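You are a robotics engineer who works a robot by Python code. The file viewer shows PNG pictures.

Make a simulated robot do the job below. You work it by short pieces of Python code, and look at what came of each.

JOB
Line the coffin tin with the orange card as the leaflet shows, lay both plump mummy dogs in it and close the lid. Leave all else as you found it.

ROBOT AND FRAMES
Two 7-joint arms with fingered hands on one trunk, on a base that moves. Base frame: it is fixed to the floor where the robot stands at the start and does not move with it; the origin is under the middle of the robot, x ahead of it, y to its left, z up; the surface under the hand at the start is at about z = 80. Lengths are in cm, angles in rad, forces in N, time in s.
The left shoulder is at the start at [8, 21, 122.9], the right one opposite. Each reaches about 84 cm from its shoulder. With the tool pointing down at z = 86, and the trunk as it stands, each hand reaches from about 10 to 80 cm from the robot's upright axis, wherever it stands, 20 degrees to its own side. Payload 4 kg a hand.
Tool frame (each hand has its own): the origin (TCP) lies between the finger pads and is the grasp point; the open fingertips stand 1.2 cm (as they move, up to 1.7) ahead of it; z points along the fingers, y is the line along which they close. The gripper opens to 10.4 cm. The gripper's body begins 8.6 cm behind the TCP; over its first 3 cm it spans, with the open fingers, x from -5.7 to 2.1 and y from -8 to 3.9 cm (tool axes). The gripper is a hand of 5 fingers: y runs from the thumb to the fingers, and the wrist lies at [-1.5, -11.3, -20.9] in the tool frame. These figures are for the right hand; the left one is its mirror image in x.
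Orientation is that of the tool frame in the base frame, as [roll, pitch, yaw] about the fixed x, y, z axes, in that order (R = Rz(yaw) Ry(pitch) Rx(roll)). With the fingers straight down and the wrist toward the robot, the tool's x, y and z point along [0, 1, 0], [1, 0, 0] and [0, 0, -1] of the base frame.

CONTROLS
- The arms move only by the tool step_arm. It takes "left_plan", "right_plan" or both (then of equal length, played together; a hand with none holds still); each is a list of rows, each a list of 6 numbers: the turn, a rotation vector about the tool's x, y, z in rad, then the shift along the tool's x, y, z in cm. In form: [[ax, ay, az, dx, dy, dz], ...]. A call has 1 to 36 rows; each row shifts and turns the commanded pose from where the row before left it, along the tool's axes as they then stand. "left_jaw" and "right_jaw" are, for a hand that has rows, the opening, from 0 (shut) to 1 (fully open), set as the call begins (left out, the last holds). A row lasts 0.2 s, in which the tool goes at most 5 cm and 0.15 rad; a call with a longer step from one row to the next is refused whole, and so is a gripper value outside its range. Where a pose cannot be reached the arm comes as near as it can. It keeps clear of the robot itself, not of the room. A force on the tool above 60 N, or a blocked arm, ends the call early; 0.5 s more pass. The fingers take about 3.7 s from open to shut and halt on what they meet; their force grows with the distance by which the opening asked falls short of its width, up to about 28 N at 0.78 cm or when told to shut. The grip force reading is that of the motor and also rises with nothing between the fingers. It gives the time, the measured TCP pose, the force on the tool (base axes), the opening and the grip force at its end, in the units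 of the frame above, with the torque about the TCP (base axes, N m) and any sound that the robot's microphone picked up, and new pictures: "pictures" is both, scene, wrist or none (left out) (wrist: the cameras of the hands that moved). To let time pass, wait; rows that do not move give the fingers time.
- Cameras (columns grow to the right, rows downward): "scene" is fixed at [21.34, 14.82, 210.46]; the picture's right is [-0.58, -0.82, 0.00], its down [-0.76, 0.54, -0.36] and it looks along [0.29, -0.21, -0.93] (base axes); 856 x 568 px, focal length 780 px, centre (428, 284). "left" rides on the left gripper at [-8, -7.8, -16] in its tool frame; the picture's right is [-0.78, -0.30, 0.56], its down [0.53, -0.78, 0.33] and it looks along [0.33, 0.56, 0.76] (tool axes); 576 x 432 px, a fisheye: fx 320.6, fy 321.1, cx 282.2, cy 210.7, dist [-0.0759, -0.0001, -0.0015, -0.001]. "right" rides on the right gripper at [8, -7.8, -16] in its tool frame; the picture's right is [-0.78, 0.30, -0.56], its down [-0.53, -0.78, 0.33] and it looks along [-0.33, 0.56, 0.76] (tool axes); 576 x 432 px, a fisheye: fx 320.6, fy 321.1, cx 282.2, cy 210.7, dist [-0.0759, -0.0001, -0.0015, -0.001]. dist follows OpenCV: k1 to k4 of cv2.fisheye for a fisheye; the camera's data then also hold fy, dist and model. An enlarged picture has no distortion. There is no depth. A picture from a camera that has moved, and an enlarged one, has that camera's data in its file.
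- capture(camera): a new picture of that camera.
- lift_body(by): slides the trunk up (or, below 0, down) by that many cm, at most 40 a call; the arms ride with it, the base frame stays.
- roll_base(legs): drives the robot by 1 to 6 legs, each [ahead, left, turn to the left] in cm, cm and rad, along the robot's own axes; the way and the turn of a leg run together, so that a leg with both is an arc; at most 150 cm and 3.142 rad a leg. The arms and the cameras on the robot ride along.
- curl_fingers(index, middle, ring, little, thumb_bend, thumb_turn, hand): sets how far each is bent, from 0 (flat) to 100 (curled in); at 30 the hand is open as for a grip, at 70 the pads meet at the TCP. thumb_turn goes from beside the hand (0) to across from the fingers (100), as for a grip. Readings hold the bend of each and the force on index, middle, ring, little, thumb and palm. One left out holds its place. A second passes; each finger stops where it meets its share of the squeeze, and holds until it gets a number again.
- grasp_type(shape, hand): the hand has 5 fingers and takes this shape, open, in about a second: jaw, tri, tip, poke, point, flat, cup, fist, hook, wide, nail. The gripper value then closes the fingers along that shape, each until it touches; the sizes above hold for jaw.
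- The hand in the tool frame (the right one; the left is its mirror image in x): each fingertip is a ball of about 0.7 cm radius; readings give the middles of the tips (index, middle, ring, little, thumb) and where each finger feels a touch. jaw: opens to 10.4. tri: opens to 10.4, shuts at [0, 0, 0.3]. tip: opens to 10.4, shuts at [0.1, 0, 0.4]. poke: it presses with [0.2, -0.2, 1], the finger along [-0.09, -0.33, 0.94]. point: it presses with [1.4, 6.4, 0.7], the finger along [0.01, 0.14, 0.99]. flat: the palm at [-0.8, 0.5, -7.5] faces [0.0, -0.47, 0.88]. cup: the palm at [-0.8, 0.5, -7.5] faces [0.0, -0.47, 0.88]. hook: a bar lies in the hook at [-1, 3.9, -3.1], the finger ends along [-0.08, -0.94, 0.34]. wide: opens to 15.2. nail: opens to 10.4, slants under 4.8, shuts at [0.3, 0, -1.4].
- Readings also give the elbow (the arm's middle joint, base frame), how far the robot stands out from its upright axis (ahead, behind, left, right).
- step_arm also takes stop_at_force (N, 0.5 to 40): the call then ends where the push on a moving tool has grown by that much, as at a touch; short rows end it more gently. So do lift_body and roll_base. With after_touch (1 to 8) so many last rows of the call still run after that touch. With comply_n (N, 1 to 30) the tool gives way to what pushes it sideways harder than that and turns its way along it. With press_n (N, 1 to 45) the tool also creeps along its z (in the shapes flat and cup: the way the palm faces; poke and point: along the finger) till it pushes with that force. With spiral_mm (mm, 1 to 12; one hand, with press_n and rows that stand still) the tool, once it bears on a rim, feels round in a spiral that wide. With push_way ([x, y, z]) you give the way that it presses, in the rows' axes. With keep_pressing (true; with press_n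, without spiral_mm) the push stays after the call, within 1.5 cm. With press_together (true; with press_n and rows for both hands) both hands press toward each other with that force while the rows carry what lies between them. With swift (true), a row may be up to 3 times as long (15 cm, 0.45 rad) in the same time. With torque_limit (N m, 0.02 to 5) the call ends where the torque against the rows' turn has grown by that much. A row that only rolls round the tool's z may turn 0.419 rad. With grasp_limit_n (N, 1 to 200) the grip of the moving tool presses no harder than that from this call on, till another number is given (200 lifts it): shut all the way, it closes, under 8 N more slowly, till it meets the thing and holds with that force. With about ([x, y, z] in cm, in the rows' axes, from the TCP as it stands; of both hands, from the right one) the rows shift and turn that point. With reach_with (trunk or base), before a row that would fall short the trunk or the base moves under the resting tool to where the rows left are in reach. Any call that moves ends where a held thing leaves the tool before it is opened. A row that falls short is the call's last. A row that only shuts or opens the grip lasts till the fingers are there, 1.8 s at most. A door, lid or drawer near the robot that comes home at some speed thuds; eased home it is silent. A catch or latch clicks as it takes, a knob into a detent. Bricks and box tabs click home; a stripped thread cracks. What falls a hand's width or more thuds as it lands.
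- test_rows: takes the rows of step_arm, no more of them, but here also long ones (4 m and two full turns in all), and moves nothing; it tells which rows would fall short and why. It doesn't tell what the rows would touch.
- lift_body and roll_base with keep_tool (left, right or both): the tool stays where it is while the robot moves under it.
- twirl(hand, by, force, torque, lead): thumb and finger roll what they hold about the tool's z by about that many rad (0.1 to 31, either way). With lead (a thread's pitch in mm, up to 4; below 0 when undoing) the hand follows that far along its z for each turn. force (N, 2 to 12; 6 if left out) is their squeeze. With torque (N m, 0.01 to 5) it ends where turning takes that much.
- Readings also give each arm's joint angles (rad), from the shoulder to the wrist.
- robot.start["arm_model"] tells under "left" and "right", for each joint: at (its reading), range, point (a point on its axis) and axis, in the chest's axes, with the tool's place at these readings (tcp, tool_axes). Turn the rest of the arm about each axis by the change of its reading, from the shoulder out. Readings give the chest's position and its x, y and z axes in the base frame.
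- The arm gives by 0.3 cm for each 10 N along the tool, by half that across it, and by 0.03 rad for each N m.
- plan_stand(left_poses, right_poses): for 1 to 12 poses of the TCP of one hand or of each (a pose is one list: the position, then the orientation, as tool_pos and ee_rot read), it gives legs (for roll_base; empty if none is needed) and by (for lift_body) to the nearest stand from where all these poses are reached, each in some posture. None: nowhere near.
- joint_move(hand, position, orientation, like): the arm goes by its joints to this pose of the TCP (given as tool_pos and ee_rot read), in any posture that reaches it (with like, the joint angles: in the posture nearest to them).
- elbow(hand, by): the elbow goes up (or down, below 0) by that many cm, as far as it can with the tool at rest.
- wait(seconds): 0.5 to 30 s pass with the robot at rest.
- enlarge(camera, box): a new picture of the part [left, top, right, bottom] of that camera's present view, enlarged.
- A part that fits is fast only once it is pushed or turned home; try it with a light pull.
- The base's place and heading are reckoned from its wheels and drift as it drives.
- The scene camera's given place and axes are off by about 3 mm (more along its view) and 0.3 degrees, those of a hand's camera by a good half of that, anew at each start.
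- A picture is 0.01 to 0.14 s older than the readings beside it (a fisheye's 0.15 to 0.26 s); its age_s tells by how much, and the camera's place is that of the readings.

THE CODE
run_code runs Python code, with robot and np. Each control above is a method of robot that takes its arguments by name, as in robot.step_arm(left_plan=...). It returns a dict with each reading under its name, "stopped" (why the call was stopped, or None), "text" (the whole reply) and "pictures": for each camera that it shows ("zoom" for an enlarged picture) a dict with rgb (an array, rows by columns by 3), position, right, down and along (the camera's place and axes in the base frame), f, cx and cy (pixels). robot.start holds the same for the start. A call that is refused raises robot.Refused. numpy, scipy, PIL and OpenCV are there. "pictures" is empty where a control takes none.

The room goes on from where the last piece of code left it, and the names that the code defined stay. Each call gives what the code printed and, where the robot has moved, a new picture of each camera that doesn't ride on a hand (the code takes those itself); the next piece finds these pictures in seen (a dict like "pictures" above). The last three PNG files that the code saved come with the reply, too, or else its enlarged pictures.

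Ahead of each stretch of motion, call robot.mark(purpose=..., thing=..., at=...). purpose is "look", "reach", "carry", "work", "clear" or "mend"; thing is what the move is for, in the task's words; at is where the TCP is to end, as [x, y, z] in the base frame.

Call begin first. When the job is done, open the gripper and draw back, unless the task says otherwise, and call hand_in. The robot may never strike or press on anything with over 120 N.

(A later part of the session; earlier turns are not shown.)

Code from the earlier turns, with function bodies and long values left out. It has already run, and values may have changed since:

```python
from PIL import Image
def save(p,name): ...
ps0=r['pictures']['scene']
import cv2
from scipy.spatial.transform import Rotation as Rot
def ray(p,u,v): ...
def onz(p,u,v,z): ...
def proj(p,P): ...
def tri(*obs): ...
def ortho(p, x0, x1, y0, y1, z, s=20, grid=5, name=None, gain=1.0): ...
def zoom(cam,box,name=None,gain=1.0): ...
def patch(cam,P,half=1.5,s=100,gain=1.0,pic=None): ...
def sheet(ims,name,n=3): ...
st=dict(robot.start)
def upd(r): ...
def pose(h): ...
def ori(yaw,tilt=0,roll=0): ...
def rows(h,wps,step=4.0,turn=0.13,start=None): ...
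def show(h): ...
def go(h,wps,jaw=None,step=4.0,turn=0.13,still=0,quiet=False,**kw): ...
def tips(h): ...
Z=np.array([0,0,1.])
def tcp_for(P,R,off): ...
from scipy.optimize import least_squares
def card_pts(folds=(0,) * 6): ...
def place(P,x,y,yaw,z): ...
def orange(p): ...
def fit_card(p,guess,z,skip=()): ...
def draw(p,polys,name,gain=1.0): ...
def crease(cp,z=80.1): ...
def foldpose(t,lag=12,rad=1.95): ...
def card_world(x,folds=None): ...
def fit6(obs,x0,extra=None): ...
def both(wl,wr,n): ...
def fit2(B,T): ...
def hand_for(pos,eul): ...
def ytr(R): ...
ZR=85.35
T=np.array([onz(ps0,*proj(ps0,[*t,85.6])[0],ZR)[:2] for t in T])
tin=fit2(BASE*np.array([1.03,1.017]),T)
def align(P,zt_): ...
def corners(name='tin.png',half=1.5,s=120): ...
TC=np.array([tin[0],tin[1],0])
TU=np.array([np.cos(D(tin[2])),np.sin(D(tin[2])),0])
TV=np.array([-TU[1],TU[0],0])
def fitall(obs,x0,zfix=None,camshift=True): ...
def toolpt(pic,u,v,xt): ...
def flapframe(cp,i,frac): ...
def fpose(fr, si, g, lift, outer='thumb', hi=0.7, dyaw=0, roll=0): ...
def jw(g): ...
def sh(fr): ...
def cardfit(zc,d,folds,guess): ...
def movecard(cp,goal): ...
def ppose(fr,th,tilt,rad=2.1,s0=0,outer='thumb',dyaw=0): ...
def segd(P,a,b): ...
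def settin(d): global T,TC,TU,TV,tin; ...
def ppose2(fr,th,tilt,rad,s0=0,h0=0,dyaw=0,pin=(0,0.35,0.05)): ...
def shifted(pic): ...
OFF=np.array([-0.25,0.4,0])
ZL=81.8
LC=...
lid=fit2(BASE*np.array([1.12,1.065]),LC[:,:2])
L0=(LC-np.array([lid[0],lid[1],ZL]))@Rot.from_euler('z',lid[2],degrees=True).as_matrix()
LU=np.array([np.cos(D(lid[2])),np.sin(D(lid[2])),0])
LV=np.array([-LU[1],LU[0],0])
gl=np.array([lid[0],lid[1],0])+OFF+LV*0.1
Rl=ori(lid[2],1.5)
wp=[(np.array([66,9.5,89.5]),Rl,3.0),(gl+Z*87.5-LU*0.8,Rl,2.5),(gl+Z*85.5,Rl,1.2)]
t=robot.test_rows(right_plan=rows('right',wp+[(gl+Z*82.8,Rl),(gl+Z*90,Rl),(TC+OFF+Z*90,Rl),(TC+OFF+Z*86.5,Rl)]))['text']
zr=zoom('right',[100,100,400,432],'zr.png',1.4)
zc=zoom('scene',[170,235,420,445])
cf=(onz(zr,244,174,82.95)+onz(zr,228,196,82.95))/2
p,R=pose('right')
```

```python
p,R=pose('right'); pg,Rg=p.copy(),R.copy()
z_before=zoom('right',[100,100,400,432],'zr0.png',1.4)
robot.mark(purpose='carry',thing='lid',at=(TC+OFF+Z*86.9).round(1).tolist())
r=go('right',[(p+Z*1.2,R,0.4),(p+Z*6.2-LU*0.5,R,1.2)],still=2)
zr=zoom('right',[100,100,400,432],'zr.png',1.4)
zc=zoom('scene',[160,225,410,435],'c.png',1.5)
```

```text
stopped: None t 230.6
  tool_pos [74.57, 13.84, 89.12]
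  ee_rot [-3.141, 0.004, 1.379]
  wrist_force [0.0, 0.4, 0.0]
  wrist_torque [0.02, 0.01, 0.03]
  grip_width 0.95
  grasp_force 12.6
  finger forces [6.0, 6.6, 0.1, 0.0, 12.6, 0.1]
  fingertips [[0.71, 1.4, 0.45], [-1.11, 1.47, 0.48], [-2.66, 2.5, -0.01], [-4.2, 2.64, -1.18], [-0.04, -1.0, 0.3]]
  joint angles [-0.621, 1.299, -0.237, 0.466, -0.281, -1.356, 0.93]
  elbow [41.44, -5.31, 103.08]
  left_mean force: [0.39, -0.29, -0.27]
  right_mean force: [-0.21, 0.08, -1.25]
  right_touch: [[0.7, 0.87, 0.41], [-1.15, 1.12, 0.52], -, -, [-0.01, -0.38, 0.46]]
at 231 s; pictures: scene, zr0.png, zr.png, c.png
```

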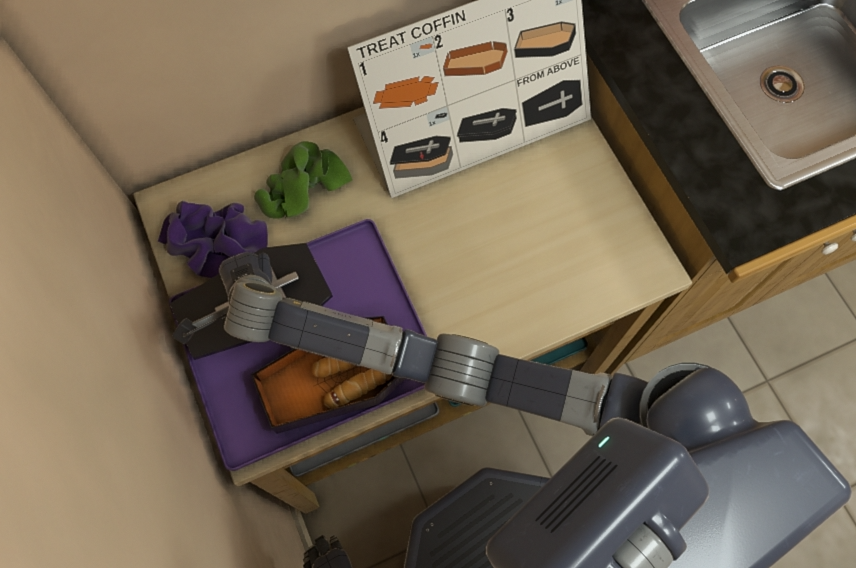

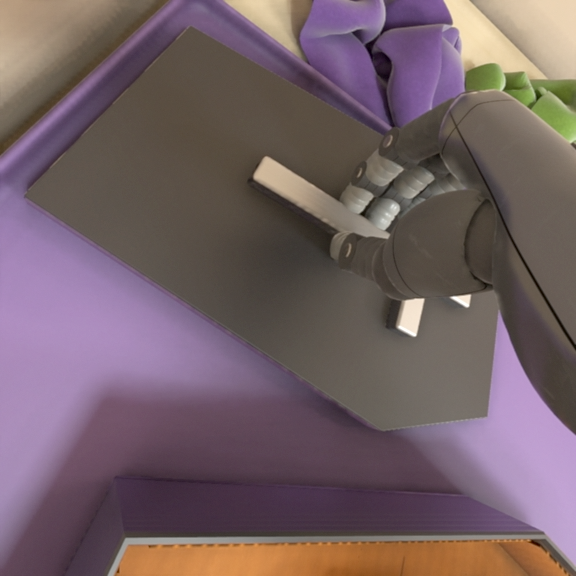

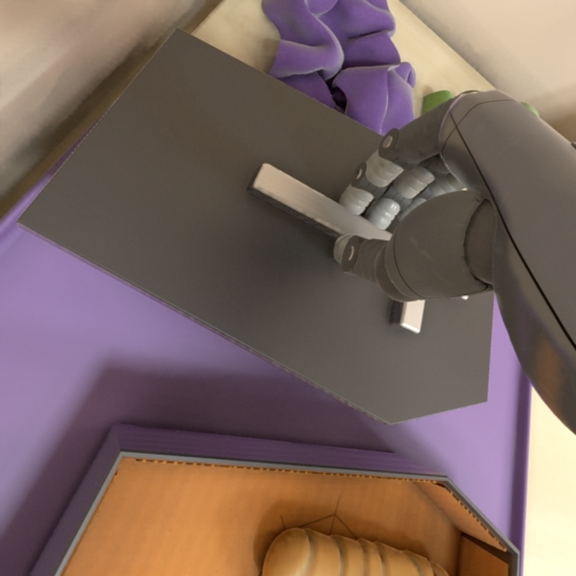

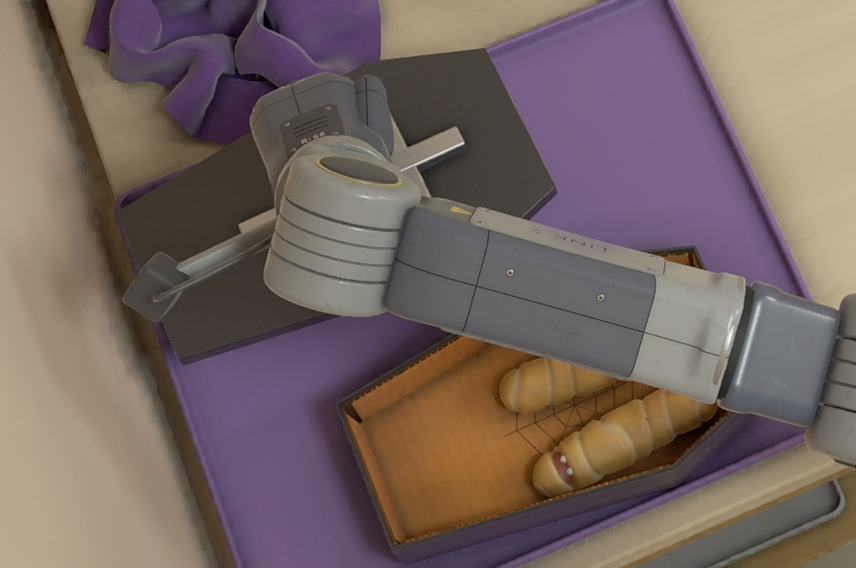

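```python
LM=np.vstack([L0,[[0.66,5.9,1.15],[-0.66,5.9,1.15]]]); LM[:6,2]=0
def fitlid(obs,x0):
    def W(x): return LM@Rot.from_euler('xyz',x[3:6],degrees=True).as_matrix().T+x[:3]
    def f(x):
        P=W(x); res=[]
        for pic,d,w in obs:
            for i,uv in d.items():
                o,dd=ray(pic,*uv); v=P[i]-o; res+=list(w*(v-dd*(v@dd)))
        return np.array(res)
    s=least_squares(f,np.array(x0,float)); print(s.x.round(2).tolist(),round(np.abs(s.fun).max(),2)); return s.x,W(s.x)
xb,_=fitlid([(z_before,{0:(189,25),5:(25,195),4:(381,430),3:(487,416)},1)],[75,13.6,81.8,0,0,-11])
ow=(zr,{0:(178,28),5:(18,223),4:(391,423),3:(487,401)},1); os_=(shifted(zc),{0:(116,209),2:(485,48),3:(555,186),5:(179,359)},1)
xw,_=fitlid([ow],[75,13.6,87.8,0,0,-11])
xs,Wl=fitlid([ow,os_],[75,13.6,87.8,0,0,-11]); print(Wl[:6].round(2))
print('tin by wrist',[(onz(zr,*uv,ZR)[:2]-T[k]).round(2) for k,uv in {0:(123,456),1:(443,482),2:(512,553)}.items()])
```

```text
[75.29, 13.64, 81.88, -0.32, -0.07, -11.24] 0.03
[74.69, 13.5, 87.85, 1.94, -0.1, -7.27] 0.06
[74.73, 13.52, 87.88, 2.21, 0.47, -7.57] 0.18
[[81.59 25.   88.31]
 [81.81  7.19 87.61]
 [78.4   0.48 87.36]
 [67.78  1.89 87.44]
 [66.24  9.23 87.74]
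 [71.13 26.38 88.4 ]]
tin by wrist [array([-0.35,  0.32]), array([-0.42,  0.58]), array([-0.28,  0.71])]
at 231 s; pictures: none, as the robot has not moved
```

```python
def lid_to(x,pos,eul):
    p,R=pose('right'); Rd=Rot.from_euler('xyz',eul,degrees=True).as_matrix()@Rot.from_euler('xyz',x[3:6],degrees=True).as_matrix().T
    return np.array(pos,float)+Rd@(p-x[:3]),Rd@R
xl=(xw+xs)/2; xl[3]=2.2; xl[4]=0.1
tp,tR=lid_to(xl,TC+OFF+Z*87.3,[0,0,tin[2]]); print(tp,ytr(tR))
p,R=pose('right')
_,rp=both(None,[((p+tp)/2+Z*1.2,tR),(tp+Z*0.9+TU*1.0,tR),(tp,tR)],12)
r=upd(robot.step_arm(right_plan=rp+[[0.]*6])); show('right')
zr=zoom('right',[100,100,400,432],'zr.png',1.5)
zc=zoom('scene',[230,295,430,450],'c.png',1.8)
corners()
```

```text
[57.33979698  9.86221403 88.54177114] [-14.1   0.2  -2.4]
stopped: None t 233.4
  tool_pos [57.47, 9.84, 88.56]
  ee_rot [-3.141, 0.041, 1.321]
  wrist_force [0.5, 0.2, -1.6]
  wrist_torque [-0.02, 0.0, 0.03]
  grip_width 0.95
  grasp_force 12.3
  finger forces [5.9, 6.6, 0.0, 0.0, 12.4, 0.0]
  fingertips [[0.71, 1.4, 0.45], [-1.11, 1.47, 0.48], [-2.66, 2.5, -0.01], [-4.2, 2.64, -1.18], [-0.04, -1.0, 0.3]]
  joint angles [-0.675, 0.827, -0.312, 1.384, -0.4, -1.92, 0.965]
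  elbow [34.83, -8.9, 91.16]
  right_touch: [[0.78, 0.96, 0.46], [-1.07, 0.96, 0.5], -, -, [-0.01, -0.47, 0.41]]
at 233 s; pictures: scene, zr.png, c.png, tin.png
```

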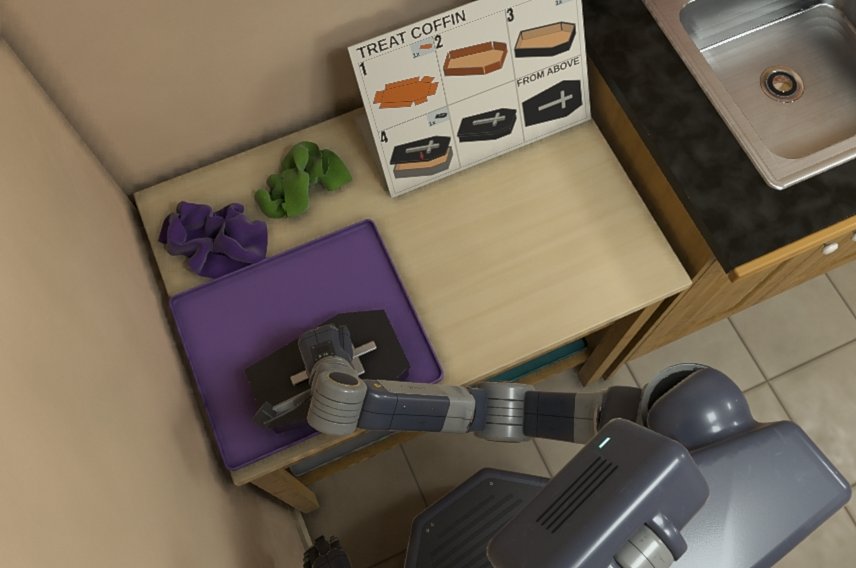

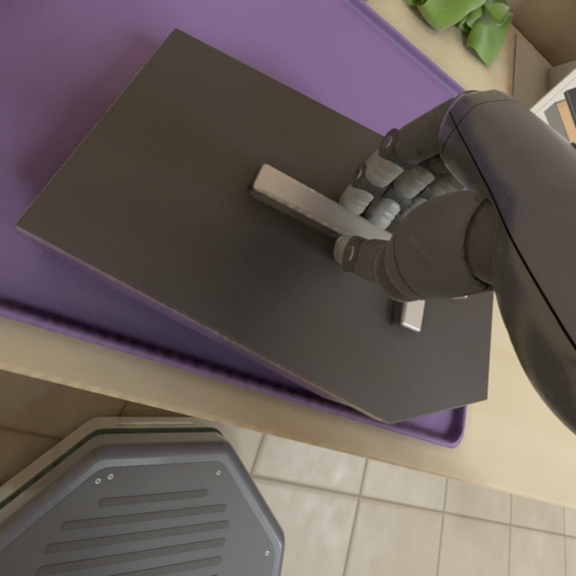

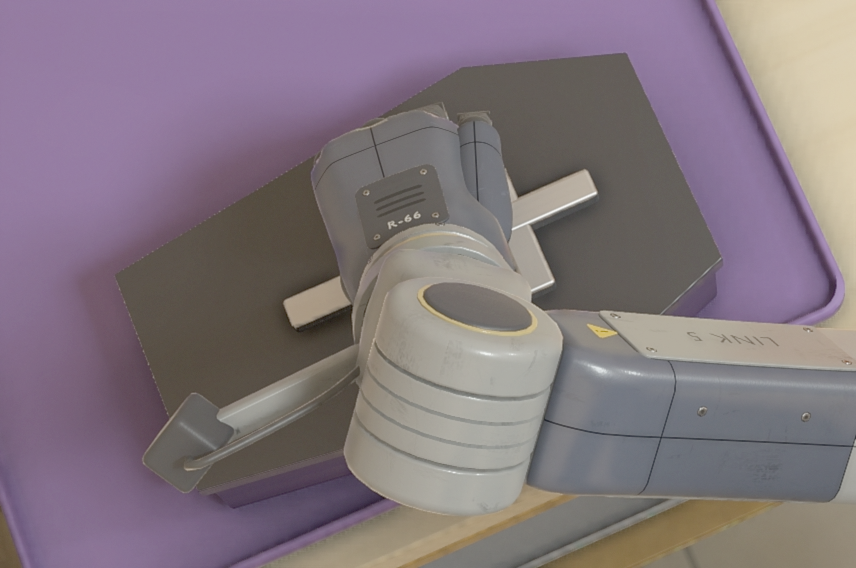

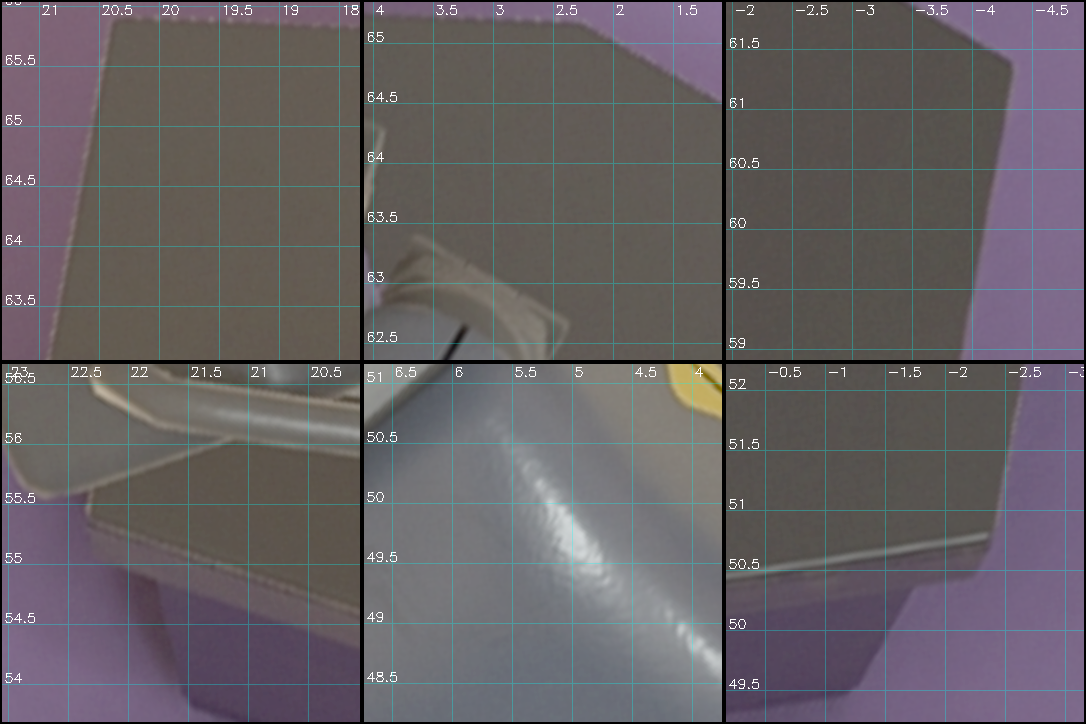

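```python
def lidpose(d,z):
    k=list(d); Q=np.array([onz(ps0,*proj(ps0,[*d[i],ZR])[0],z)[:2] for i in k])
    s=least_squares(lambda q:(place(L0[k],*q,0)[:,:2]-Q).ravel(),tin); return s.x,np.abs(s.fun).max()
lp_,e_=lidpose({0:(65.9,20.40),1:(65.17,2.28),2:(61.40,-4.34),5:(55.36,22.35),3:(50.7,-2.37)},87.3)
goal=np.array([*(TC+TV*0.075)[:2],tin[2]]); print(lp_,e_,goal,goal-lp_)
xw,Wl=fitlid([(zr,{0:(176,28),5:(16,226),4:(391,423),3:(487,400)},1)],[57.5,9.5,87.3,0,0,-10.5]); print(Wl[:6,2].round(2))
tp,tR=movecard(lp_,goal)
if np.abs(goal-lp_)[:2].max()<0.5:
    r=go('right',[(tp-Z*0.2,tR,0.15),(tp-Z*2.4,tR,0.15)],stop_at_force=3)
    zr=zoom('right',[100,100,400,432],'zr.png',1.5)
    zc=zoom('scene',[230,295,430,450],'c.png',1.8)
    corners()
```

```text
[ 57.77972952   9.17898066 -10.4935778 ] 0.028718285003193955 [ 57.72273216   9.15200193 -10.48335273] [-0.05699736 -0.02697873  0.01022507]
[57.47, 9.53, 87.37, -0.17, -0.41, -10.17] 0.05
[87.37 87.44 87.44 87.37 87.33 87.3 ]
stopped: stopped in row 15 (right hand): the force on the tool changed by as much as was asked; the commanded pose now lies on the row's line, as far along as the tool got t 236.9
  tool_pos [57.51, 9.84, 86.93]
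  ee_rot [-3.141, 0.041, 1.321]
  wrist_force [-1.0, -0.8, -0.7]
  wrist_torque [0.02, 0.02, -0.02]
  grip_width 0.95
  grasp_force 12.9
  finger forces [5.9, 6.4, 0.1, 0.0, 12.8, 0.0]
  fingertips [[0.71, 1.4, 0.45], [-1.11, 1.47, 0.48], [-2.66, 2.5, -0.01], [-4.2, 2.64, -1.18], [-0.04, -1.0, 0.3]]
  joint angles [-0.677, 0.794, -0.316, 1.375, -0.403, -1.885, 0.988]
  elbow [34.54, -9.23, 90.39]
  right_touch: [[0.66, 0.95, 0.33], [-1.11, 0.96, 0.49], -, -, [-0.1, -0.49, 0.37]]
at 237 s; pictures: scene, zr.png, c.png, tin.png
```

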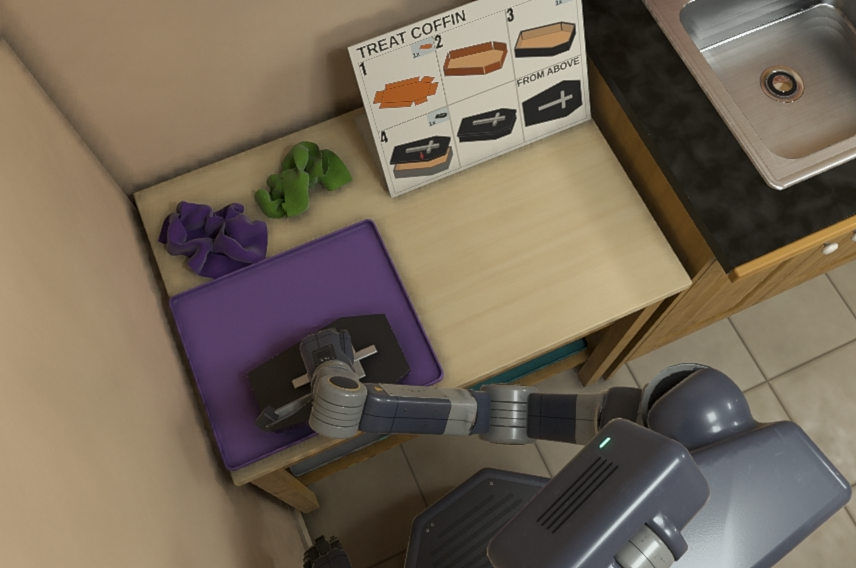

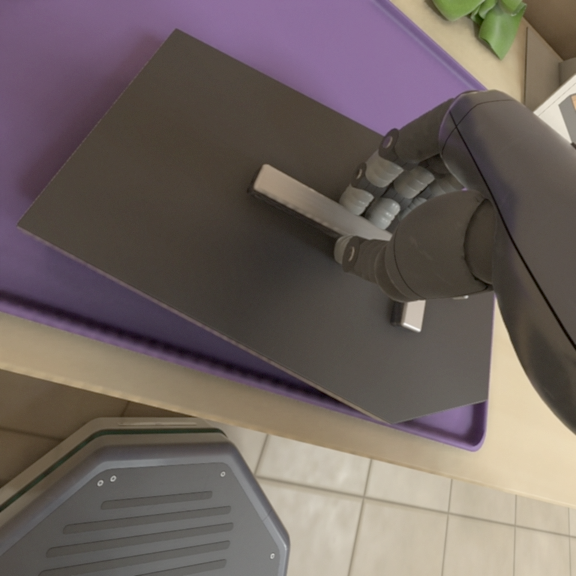

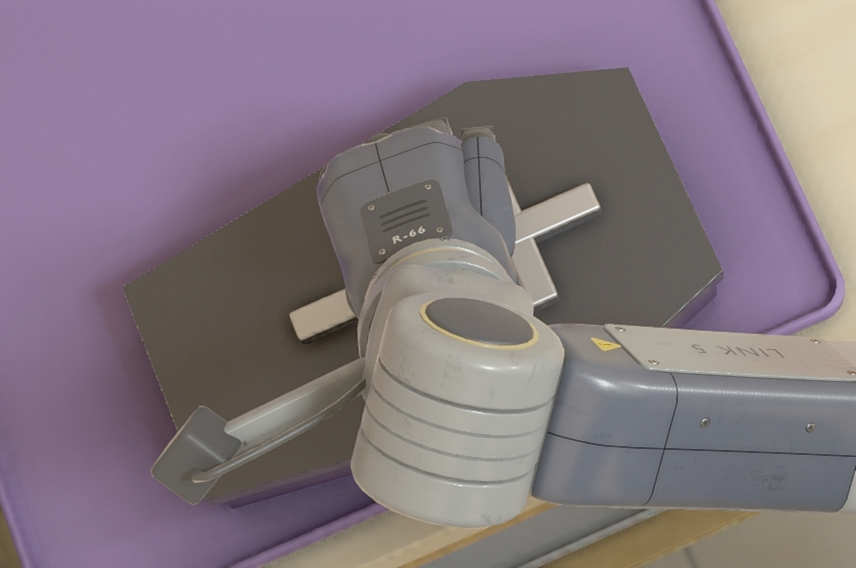

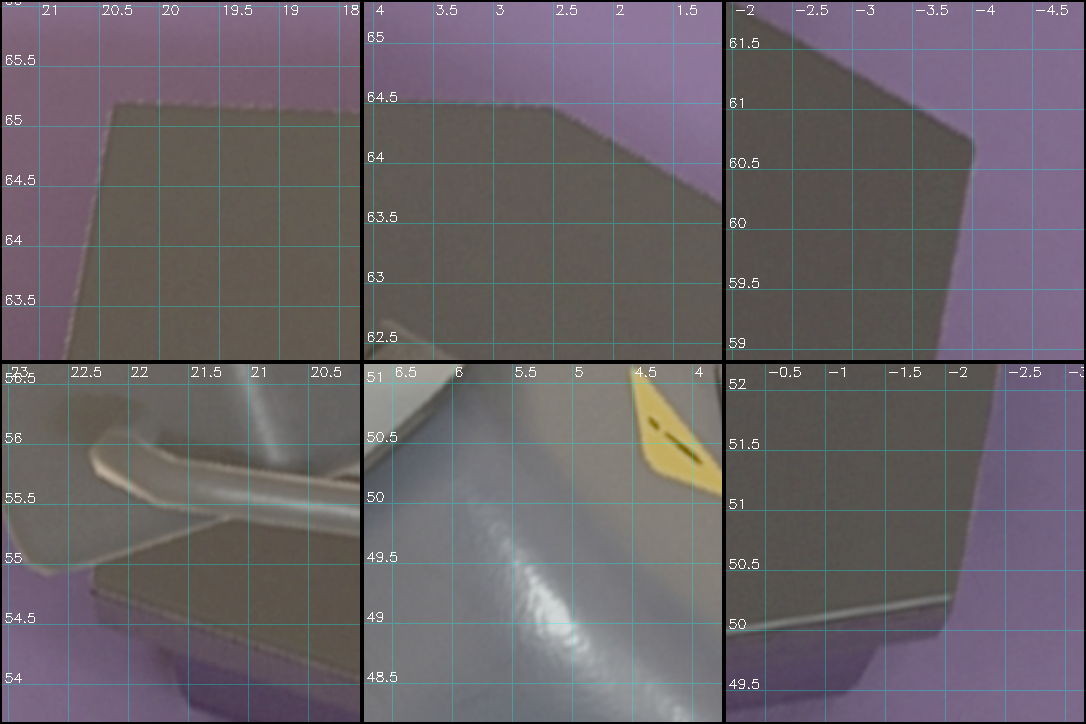

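```python
p,R=pose('right')
robot.mark(purpose='work',thing='lid',at=p.round(1).tolist())
r=upd(robot.step_arm(right_plan=[[0.]*6]*8,press_n=18,push_way=(R.T@-Z).tolist())); show('right'); print(r['text'].split('chest axes')[1])
zr=zoom('right',[100,100,400,432],'zr.png',1.5)
corners()
```

```text
stopped: None t 238.7
  tool_pos [57.45, 10.09, 86.87]
  ee_rot [3.136, 0.031, 1.32]
  wrist_force [1.8, -1.4, 15.7]
  wrist_torque [0.04, 0.15, -0.05]
  grip_width 1.02
  grasp_force 17.4
  finger forces [5.7, 7.4, 0.0, 0.0, 22.1, 0.0]
  fingertips [[0.62, 1.3, 0.32], [-1.18, 1.37, 0.49], [-2.66, 2.5, -0.01], [-4.2, 2.64, -1.18], [-0.4, -1.07, 0.24]]
  joint angles [-0.679, 0.791, -0.312, 1.37, -0.405, -1.868, 0.997]
  elbow [33.96, -9.32, 90.22]
  left_mean force: [-0.03, -0.15, 0.01]
  right_mean force: [0.66, -0.97, 13.28]
  right_touch: [[0.6, 0.76, 0.28], [-1.09, 0.99, 0.58], -, -, [-0.16, -1.13, 0.92]]
: [[1.0, 0.0004, 0.0002], [-0.0004, 1.0, -0.0005], [-0.0002, 0.0005, 1.0]]
at 239 s; pictures: scene, zr.png, tin.png
```

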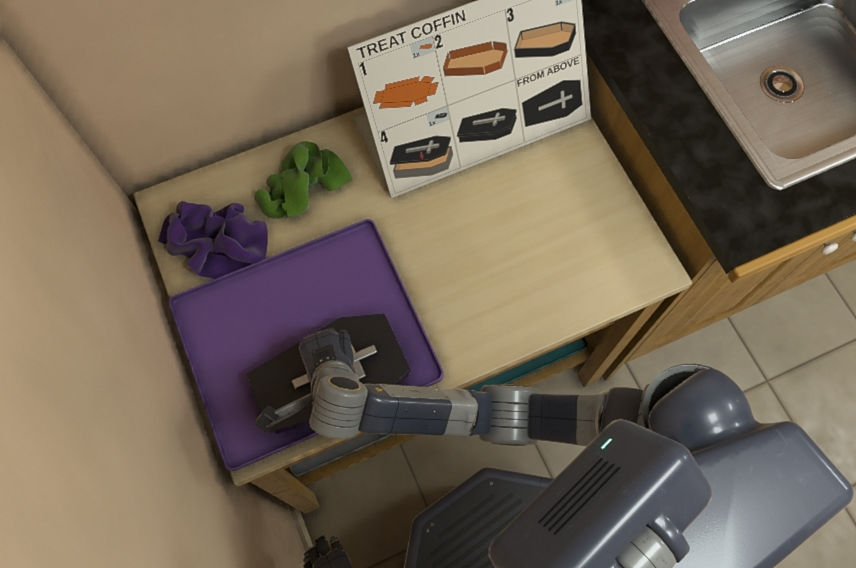

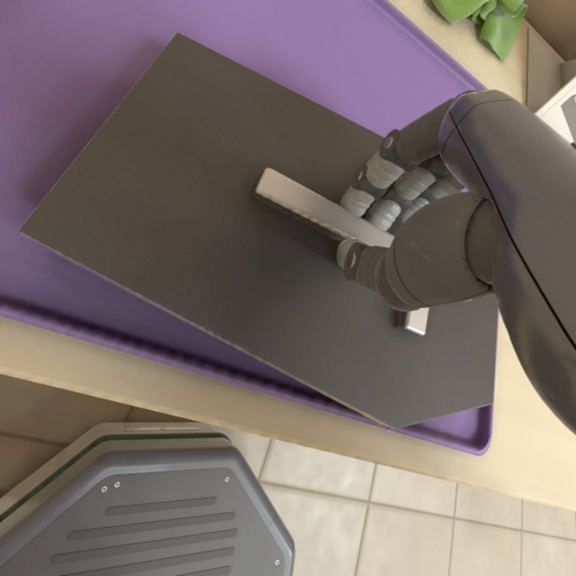

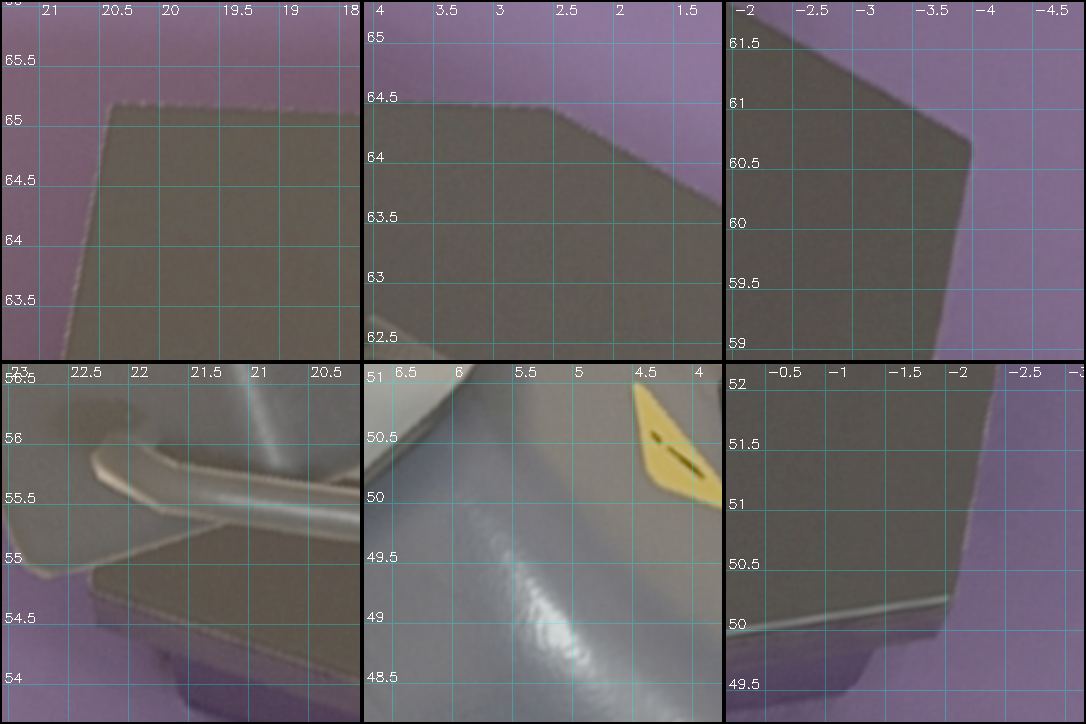

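```python
p,R=pose('right')
r=go('right',[(p+Z*0.85,R,0.17)],still=4); print(r['text'].split('chest axes')[1])
corners()
```

```text
stopped: None t 240.5
  tool_pos [57.53, 10.04, 86.81]
  ee_rot [3.14, 0.04, 1.322]
  wrist_force [2.4, 0.9, 2.9]
  wrist_torque [0.0, -0.02, -0.02]
  grip_width 1.07
  grasp_force 10.9
  finger forces [4.8, 6.8, 0.0, 0.1, 9.4, 0.0]
  fingertips [[0.58, 1.14, 0.23], [-1.12, 1.38, 0.41], [-2.66, 2.5, -0.01], [-4.2, 2.64, -1.18], [-0.33, -1.15, 0.3]]
  joint angles [-0.679, 0.791, -0.314, 1.374, -0.405, -1.878, 0.991]
  elbow [34.12, -9.35, 90.22]
  left_mean force: [0.41, -0.32, 0.03]
  right_mean force: [2.21, 0.35, 2.24]
  right_touch: [[0.57, 0.68, 0.29], [-1.1, 0.95, 0.65], -, -, [-0.21, -0.8, 0.47]]
: [[1.0, 0.0004, -0.0012], [-0.0004, 1.0, -0.001], [0.0012, 0.001, 1.0]]
at 241 s; pictures: scene, tin.png
```

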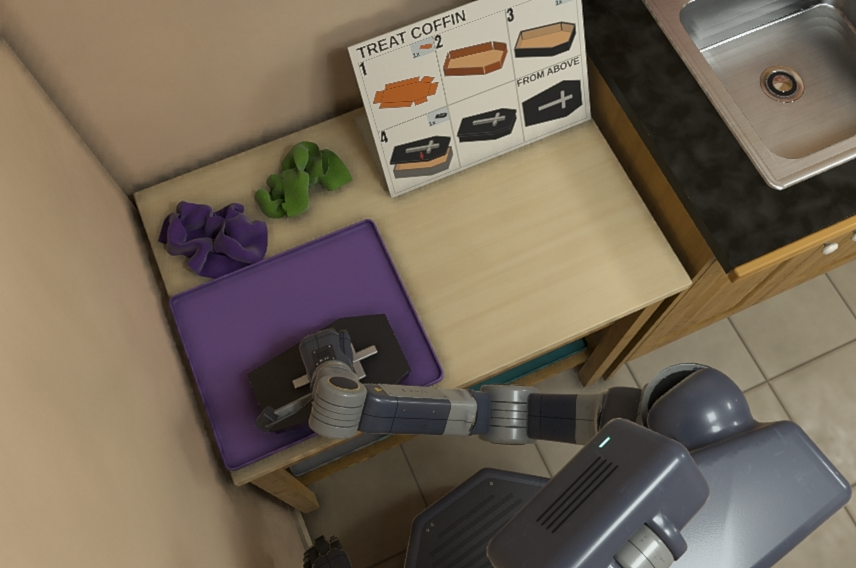

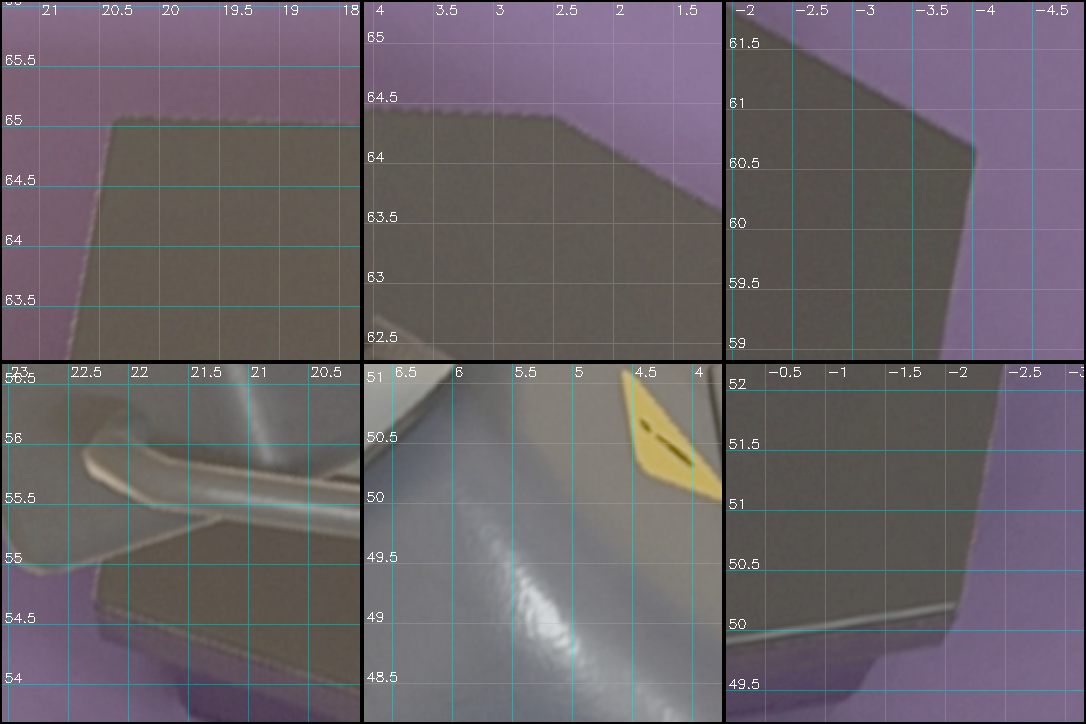

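```python
p,R=pose('right')
r=go('right',[(p+Z*0.5+np.array([0.12,0,0]),R,0.17)],still=4); print(r['text'].split('chest axes')[1])
corners()
zl=zoom('left',[120,0,320,110],'zl.png',1.6)
```

```text
stopped: None t 242.2
  tool_pos [57.48, 9.99, 87.19]
  ee_rot [3.141, 0.042, 1.323]
  wrist_force [0.3, 0.0, -2.4]
  wrist_torque [0.01, -0.02, -0.03]
  grip_width 1.07
  grasp_force 8.5
  finger forces [4.0, 4.2, 0.1, 0.0, 8.8, 0.0]
  fingertips [[0.58, 1.14, 0.23], [-1.16, 1.3, 0.37], [-2.66, 2.5, -0.01], [-4.2, 2.64, -1.18], [-0.33, -1.15, 0.3]]
  joint angles [-0.679, 0.799, -0.312, 1.375, -0.403, -1.888, 0.984]
  elbow [34.27, -9.56, 90.59]
  left_mean force: [-0.33, -0.13, -0.39]
  right_mean force: [0.0, 0.27, -1.62]
  right_touch: [[0.57, 0.77, 0.38], [-1.27, 0.82, 0.39], -, -, [-0.18, -0.7, 0.33]]
: [[1.0, 0.0004, -0.0012], [-0.0004, 1.0, -0.001], [0.0012, 0.001, 1.0]]
at 242 s; pictures: scene, tin.png, zl.png
```

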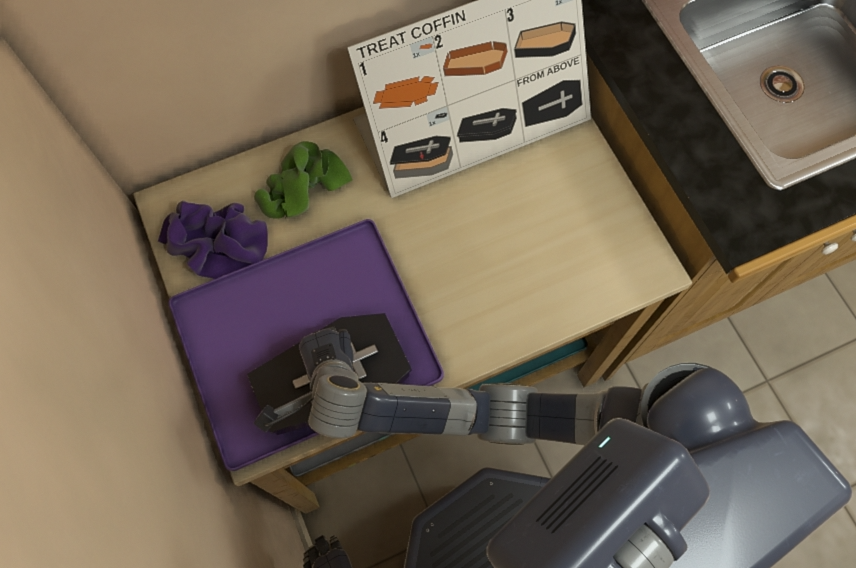

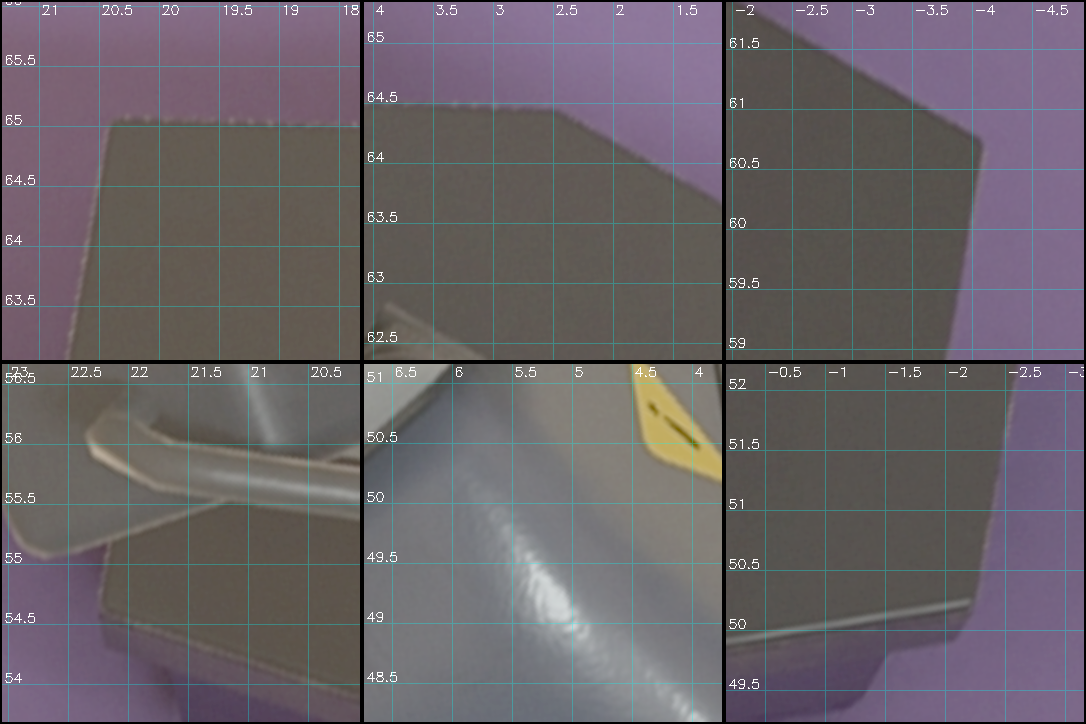

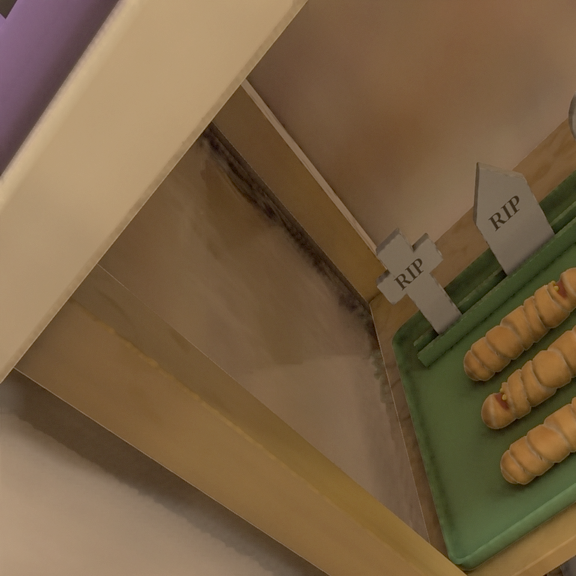

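```python
lp_,e_=lidpose({0:(65.06,20.40),1:(64.45,2.48),2:(60.73,-4.1),5:(54.58,22.24),3:(50.17,-2.22)},85.9); print(lp_,e_,goal-lp_)
tp,tR=movecard(lp_,goal+np.array([-0.04,0,0.1]))
rw=rows('right',[(tp,tR,0.1),(tp-Z*0.3,tR,0.15)])
upd(robot.step_arm(right_plan=rw)); print(st['right_tool_pos'],st['right_wrist_force'])
p,R=pose('right')
r=upd(robot.step_arm(right_plan=[[0.]*6]*12,press_n=34,push_way=(R.T@-Z).tolist())); show('right'); print(r['text'].split('chest axes')[1])
corners()
```

```text
[ 57.49466694   9.18535174 -10.10322714] 0.03059496485332147 [ 0.22806522 -0.03334981 -0.38012559]
[57.68, 10.0, 86.86] [-1.2, -1.4, -0.4]
stopped: None t 246.0
  tool_pos [57.7, 10.09, 86.66]
  ee_rot [3.132, 0.028, 1.317]
  wrist_force [-0.7, -0.7, 30.0]
  wrist_torque [0.04, 0.41, -0.04]
  grip_width 1.15
  grasp_force 22.7
  finger forces [4.2, 9.8, 0.0, 0.0, 31.1, 0.0]
  fingertips [[0.62, 1.08, 0.21], [-1.21, 1.2, 0.34], [-2.66, 2.5, -0.01], [-4.2, 2.64, -1.18], [-0.37, -1.27, 0.2]]
  joint angles [-0.677, 0.791, -0.307, 1.358, -0.407, -1.854, 1.0]
  elbow [34.25, -9.33, 90.46]
  left_mean force: [-0.13, 0.13, -0.14]
  right_mean force: [-1.35, -0.9, 27.34]
  right_touch: [[0.56, 0.53, 0.21], [-1.01, 0.79, 0.68], -, -, [-0.16, -1.51, 1.03]]
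: [[1.0, 0.0004, 0.0021], [-0.0004, 1.0, -0.0001], [-0.0021, 0.0001, 1.0]]
at 246 s; pictures: scene, tin.png
```

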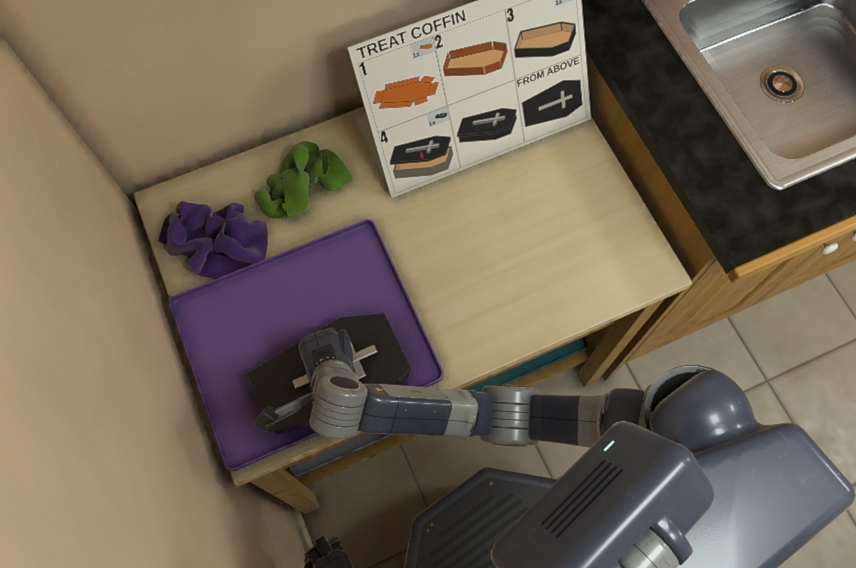

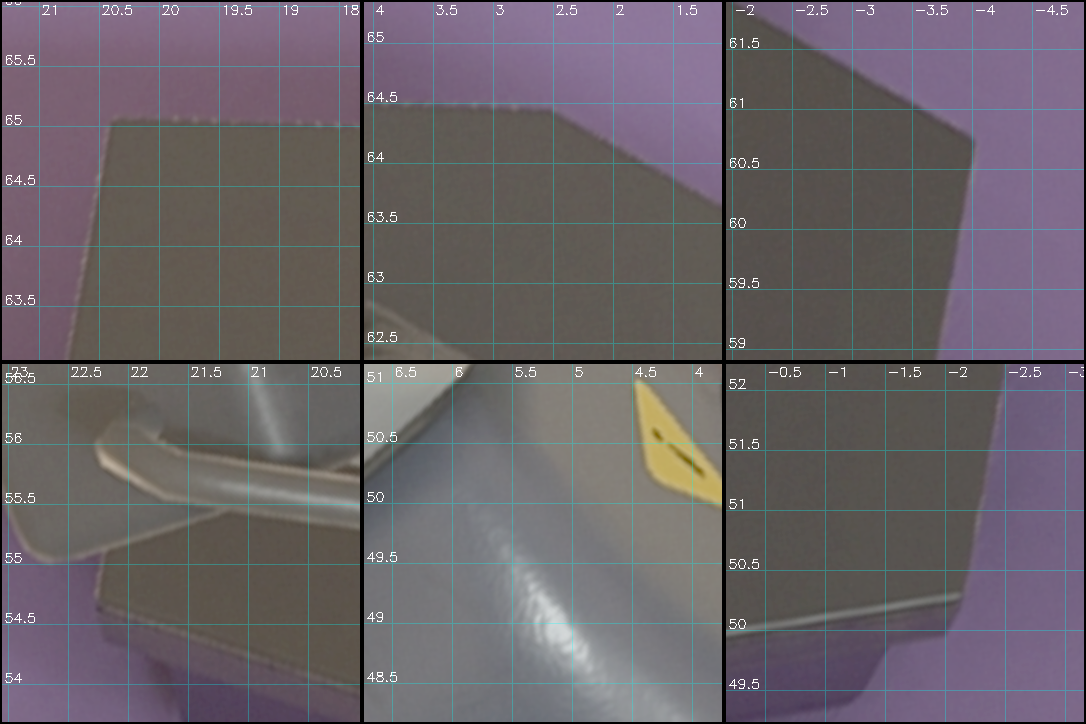

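```python
p,R=pose('right')
end=np.array([50,-14,97.])
robot.mark(purpose='clear',thing='lid',at=end.tolist())
r=go('right',[(p+Z*1.7,R,0.35)],quiet=True); print(st['right_wrist_force'],st['right_tool_pos'])
p,R=pose('right')
r=go('right',[(p+Z*0.45,R,0.12),(p+Z*4,R,1.2)],jaw=0.45,quiet=True); print(st['right_wrist_force'],st['right_tool_pos'],st['right_finger forces'])
wp=[(np.array([55,2,95]),ori(-8,12)),(end,ori(5,20))]
_,rp=both(None,wp,11)
t=robot.test_rows(right_plan=rp)['text']; print(t)
if t.startswith('every'):
    r=upd(robot.step_arm(right_plan=rp,right_jaw=0.7)); show('right')
pr=robot.capture(camera='right')['pictures']['right']; save(pr,'r.png')
zc=zoom('scene',[230,295,430,450]); draw(zc,[(np.c_[T,np.full(6,ZR)],(0,255,255))],'c.png',1.8)
corners()
```

```text
[0.7, -0.1, 3.4] [57.77, 10.06, 86.91]
[0.2, 0.8, -0.3] [57.7, 9.94, 90.43] [0.0, 0.0, 0.0, 0.0, 0.0, 0.0]
every row is in reach
right fingertips at the last pose, as now bent (base frame): [[53.8, -12.8, 98.0], [54.0, -14.7, 98.0], [54.1, -16.2, 98.5], [53.9, -17.9, 99.7], [46.0, -14.2, 95.2]]
stopped: None t 251.8
  tool_pos [49.95, -14.03, 97.18]
  ee_rot [2.792, 0.003, 1.659]
  wrist_force [-0.8, -0.3, 0.1]
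  wrist_torque [-0.01, -0.03, -0.03]
  grip_width 10.83
  grasp_force 0.0
  finger forces [0.1, 0.0, 0.1, 0.1, 0.0, 0.0]
  fingertips [[0.63, 6.04, 0.22], [-1.13, 6.05, 0.35], [-2.68, 6.07, -0.02], [-4.27, 5.8, -2.0], [-0.03, -6.05, 0.04]]
  joint angles [-0.094, 0.325, -0.227, 2.517, -0.154, -1.857, 0.138]
  elbow [25.85, -21.4, 83.91]
at 252 s; pictures: scene, r.png, c.png, tin.png
```

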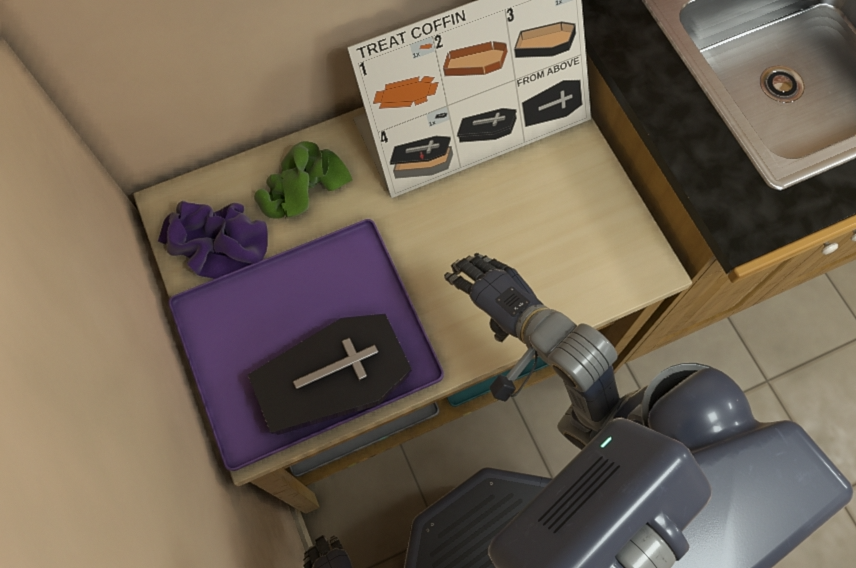

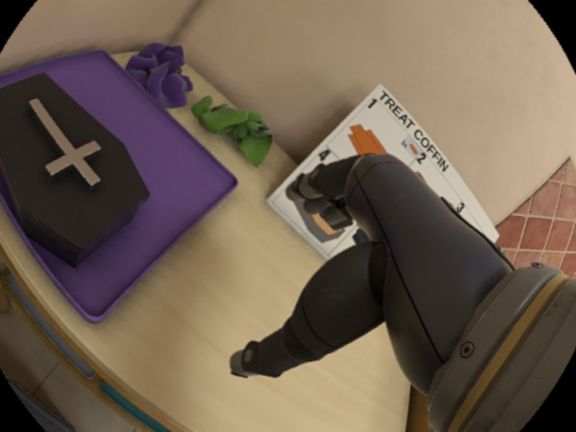

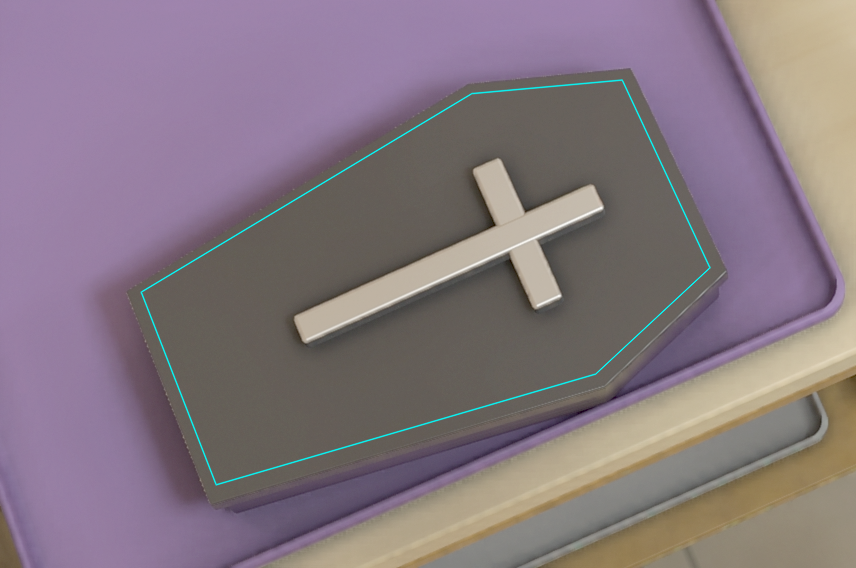

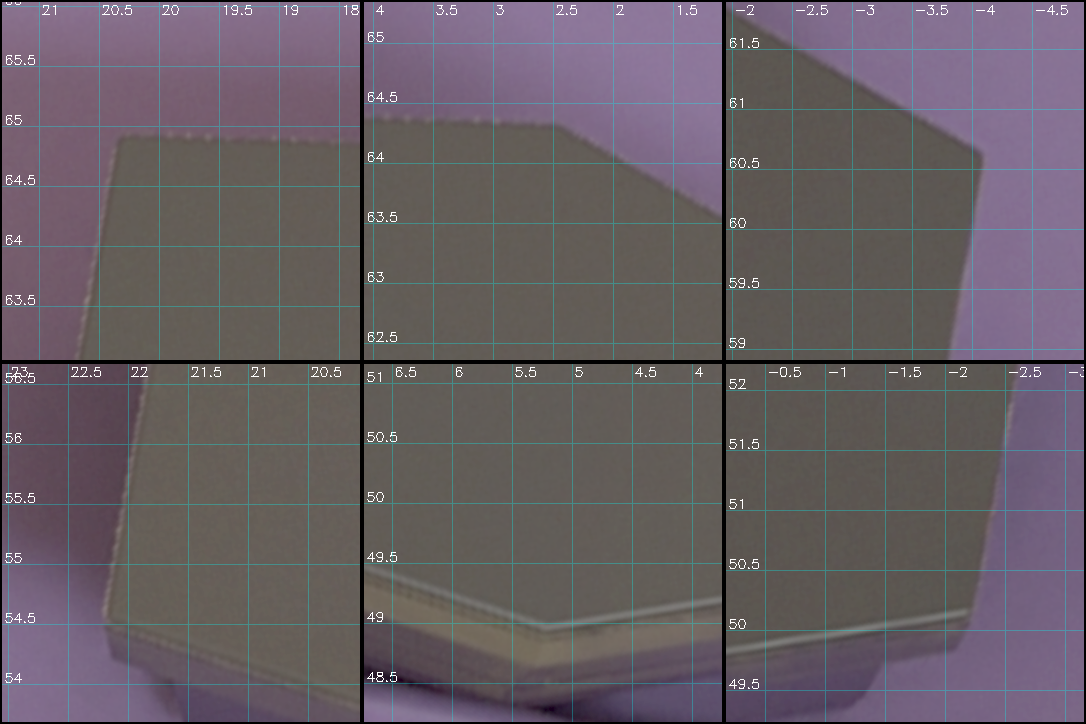

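```python
zr=zoom('right',[0,60,170,280],'zr.png',2.2)
LS={0:(64.92,20.35),1:(64.32,2.45),2:(60.62,-4.09),3:(50.08,-2.2),4:(48.88,5.2),5:(54.47,22.2)}
Lp=np.array([onz(ps0,*proj(ps0,[*LS[i],ZR])[0],85.62) for i in range(6)])+OFF
draw(zr,[(Lp,(0,255,255))],'zr2.png',2.2)
now=robot.capture(camera='scene')['pictures']['scene']
df=np.abs(cv2.GaussianBlur(np.asarray(now['rgb']).astype(np.float32),(3,3),0)-cv2.GaussianBlur(np.asarray(ps0['rgb']).astype(np.float32),(3,3),0))
Image.fromarray(np.clip(df*3,0,255).astype(np.uint8)).save('df.png')
```

```text
at 252 s; pictures: zr.png, zr2.png, df.png
```

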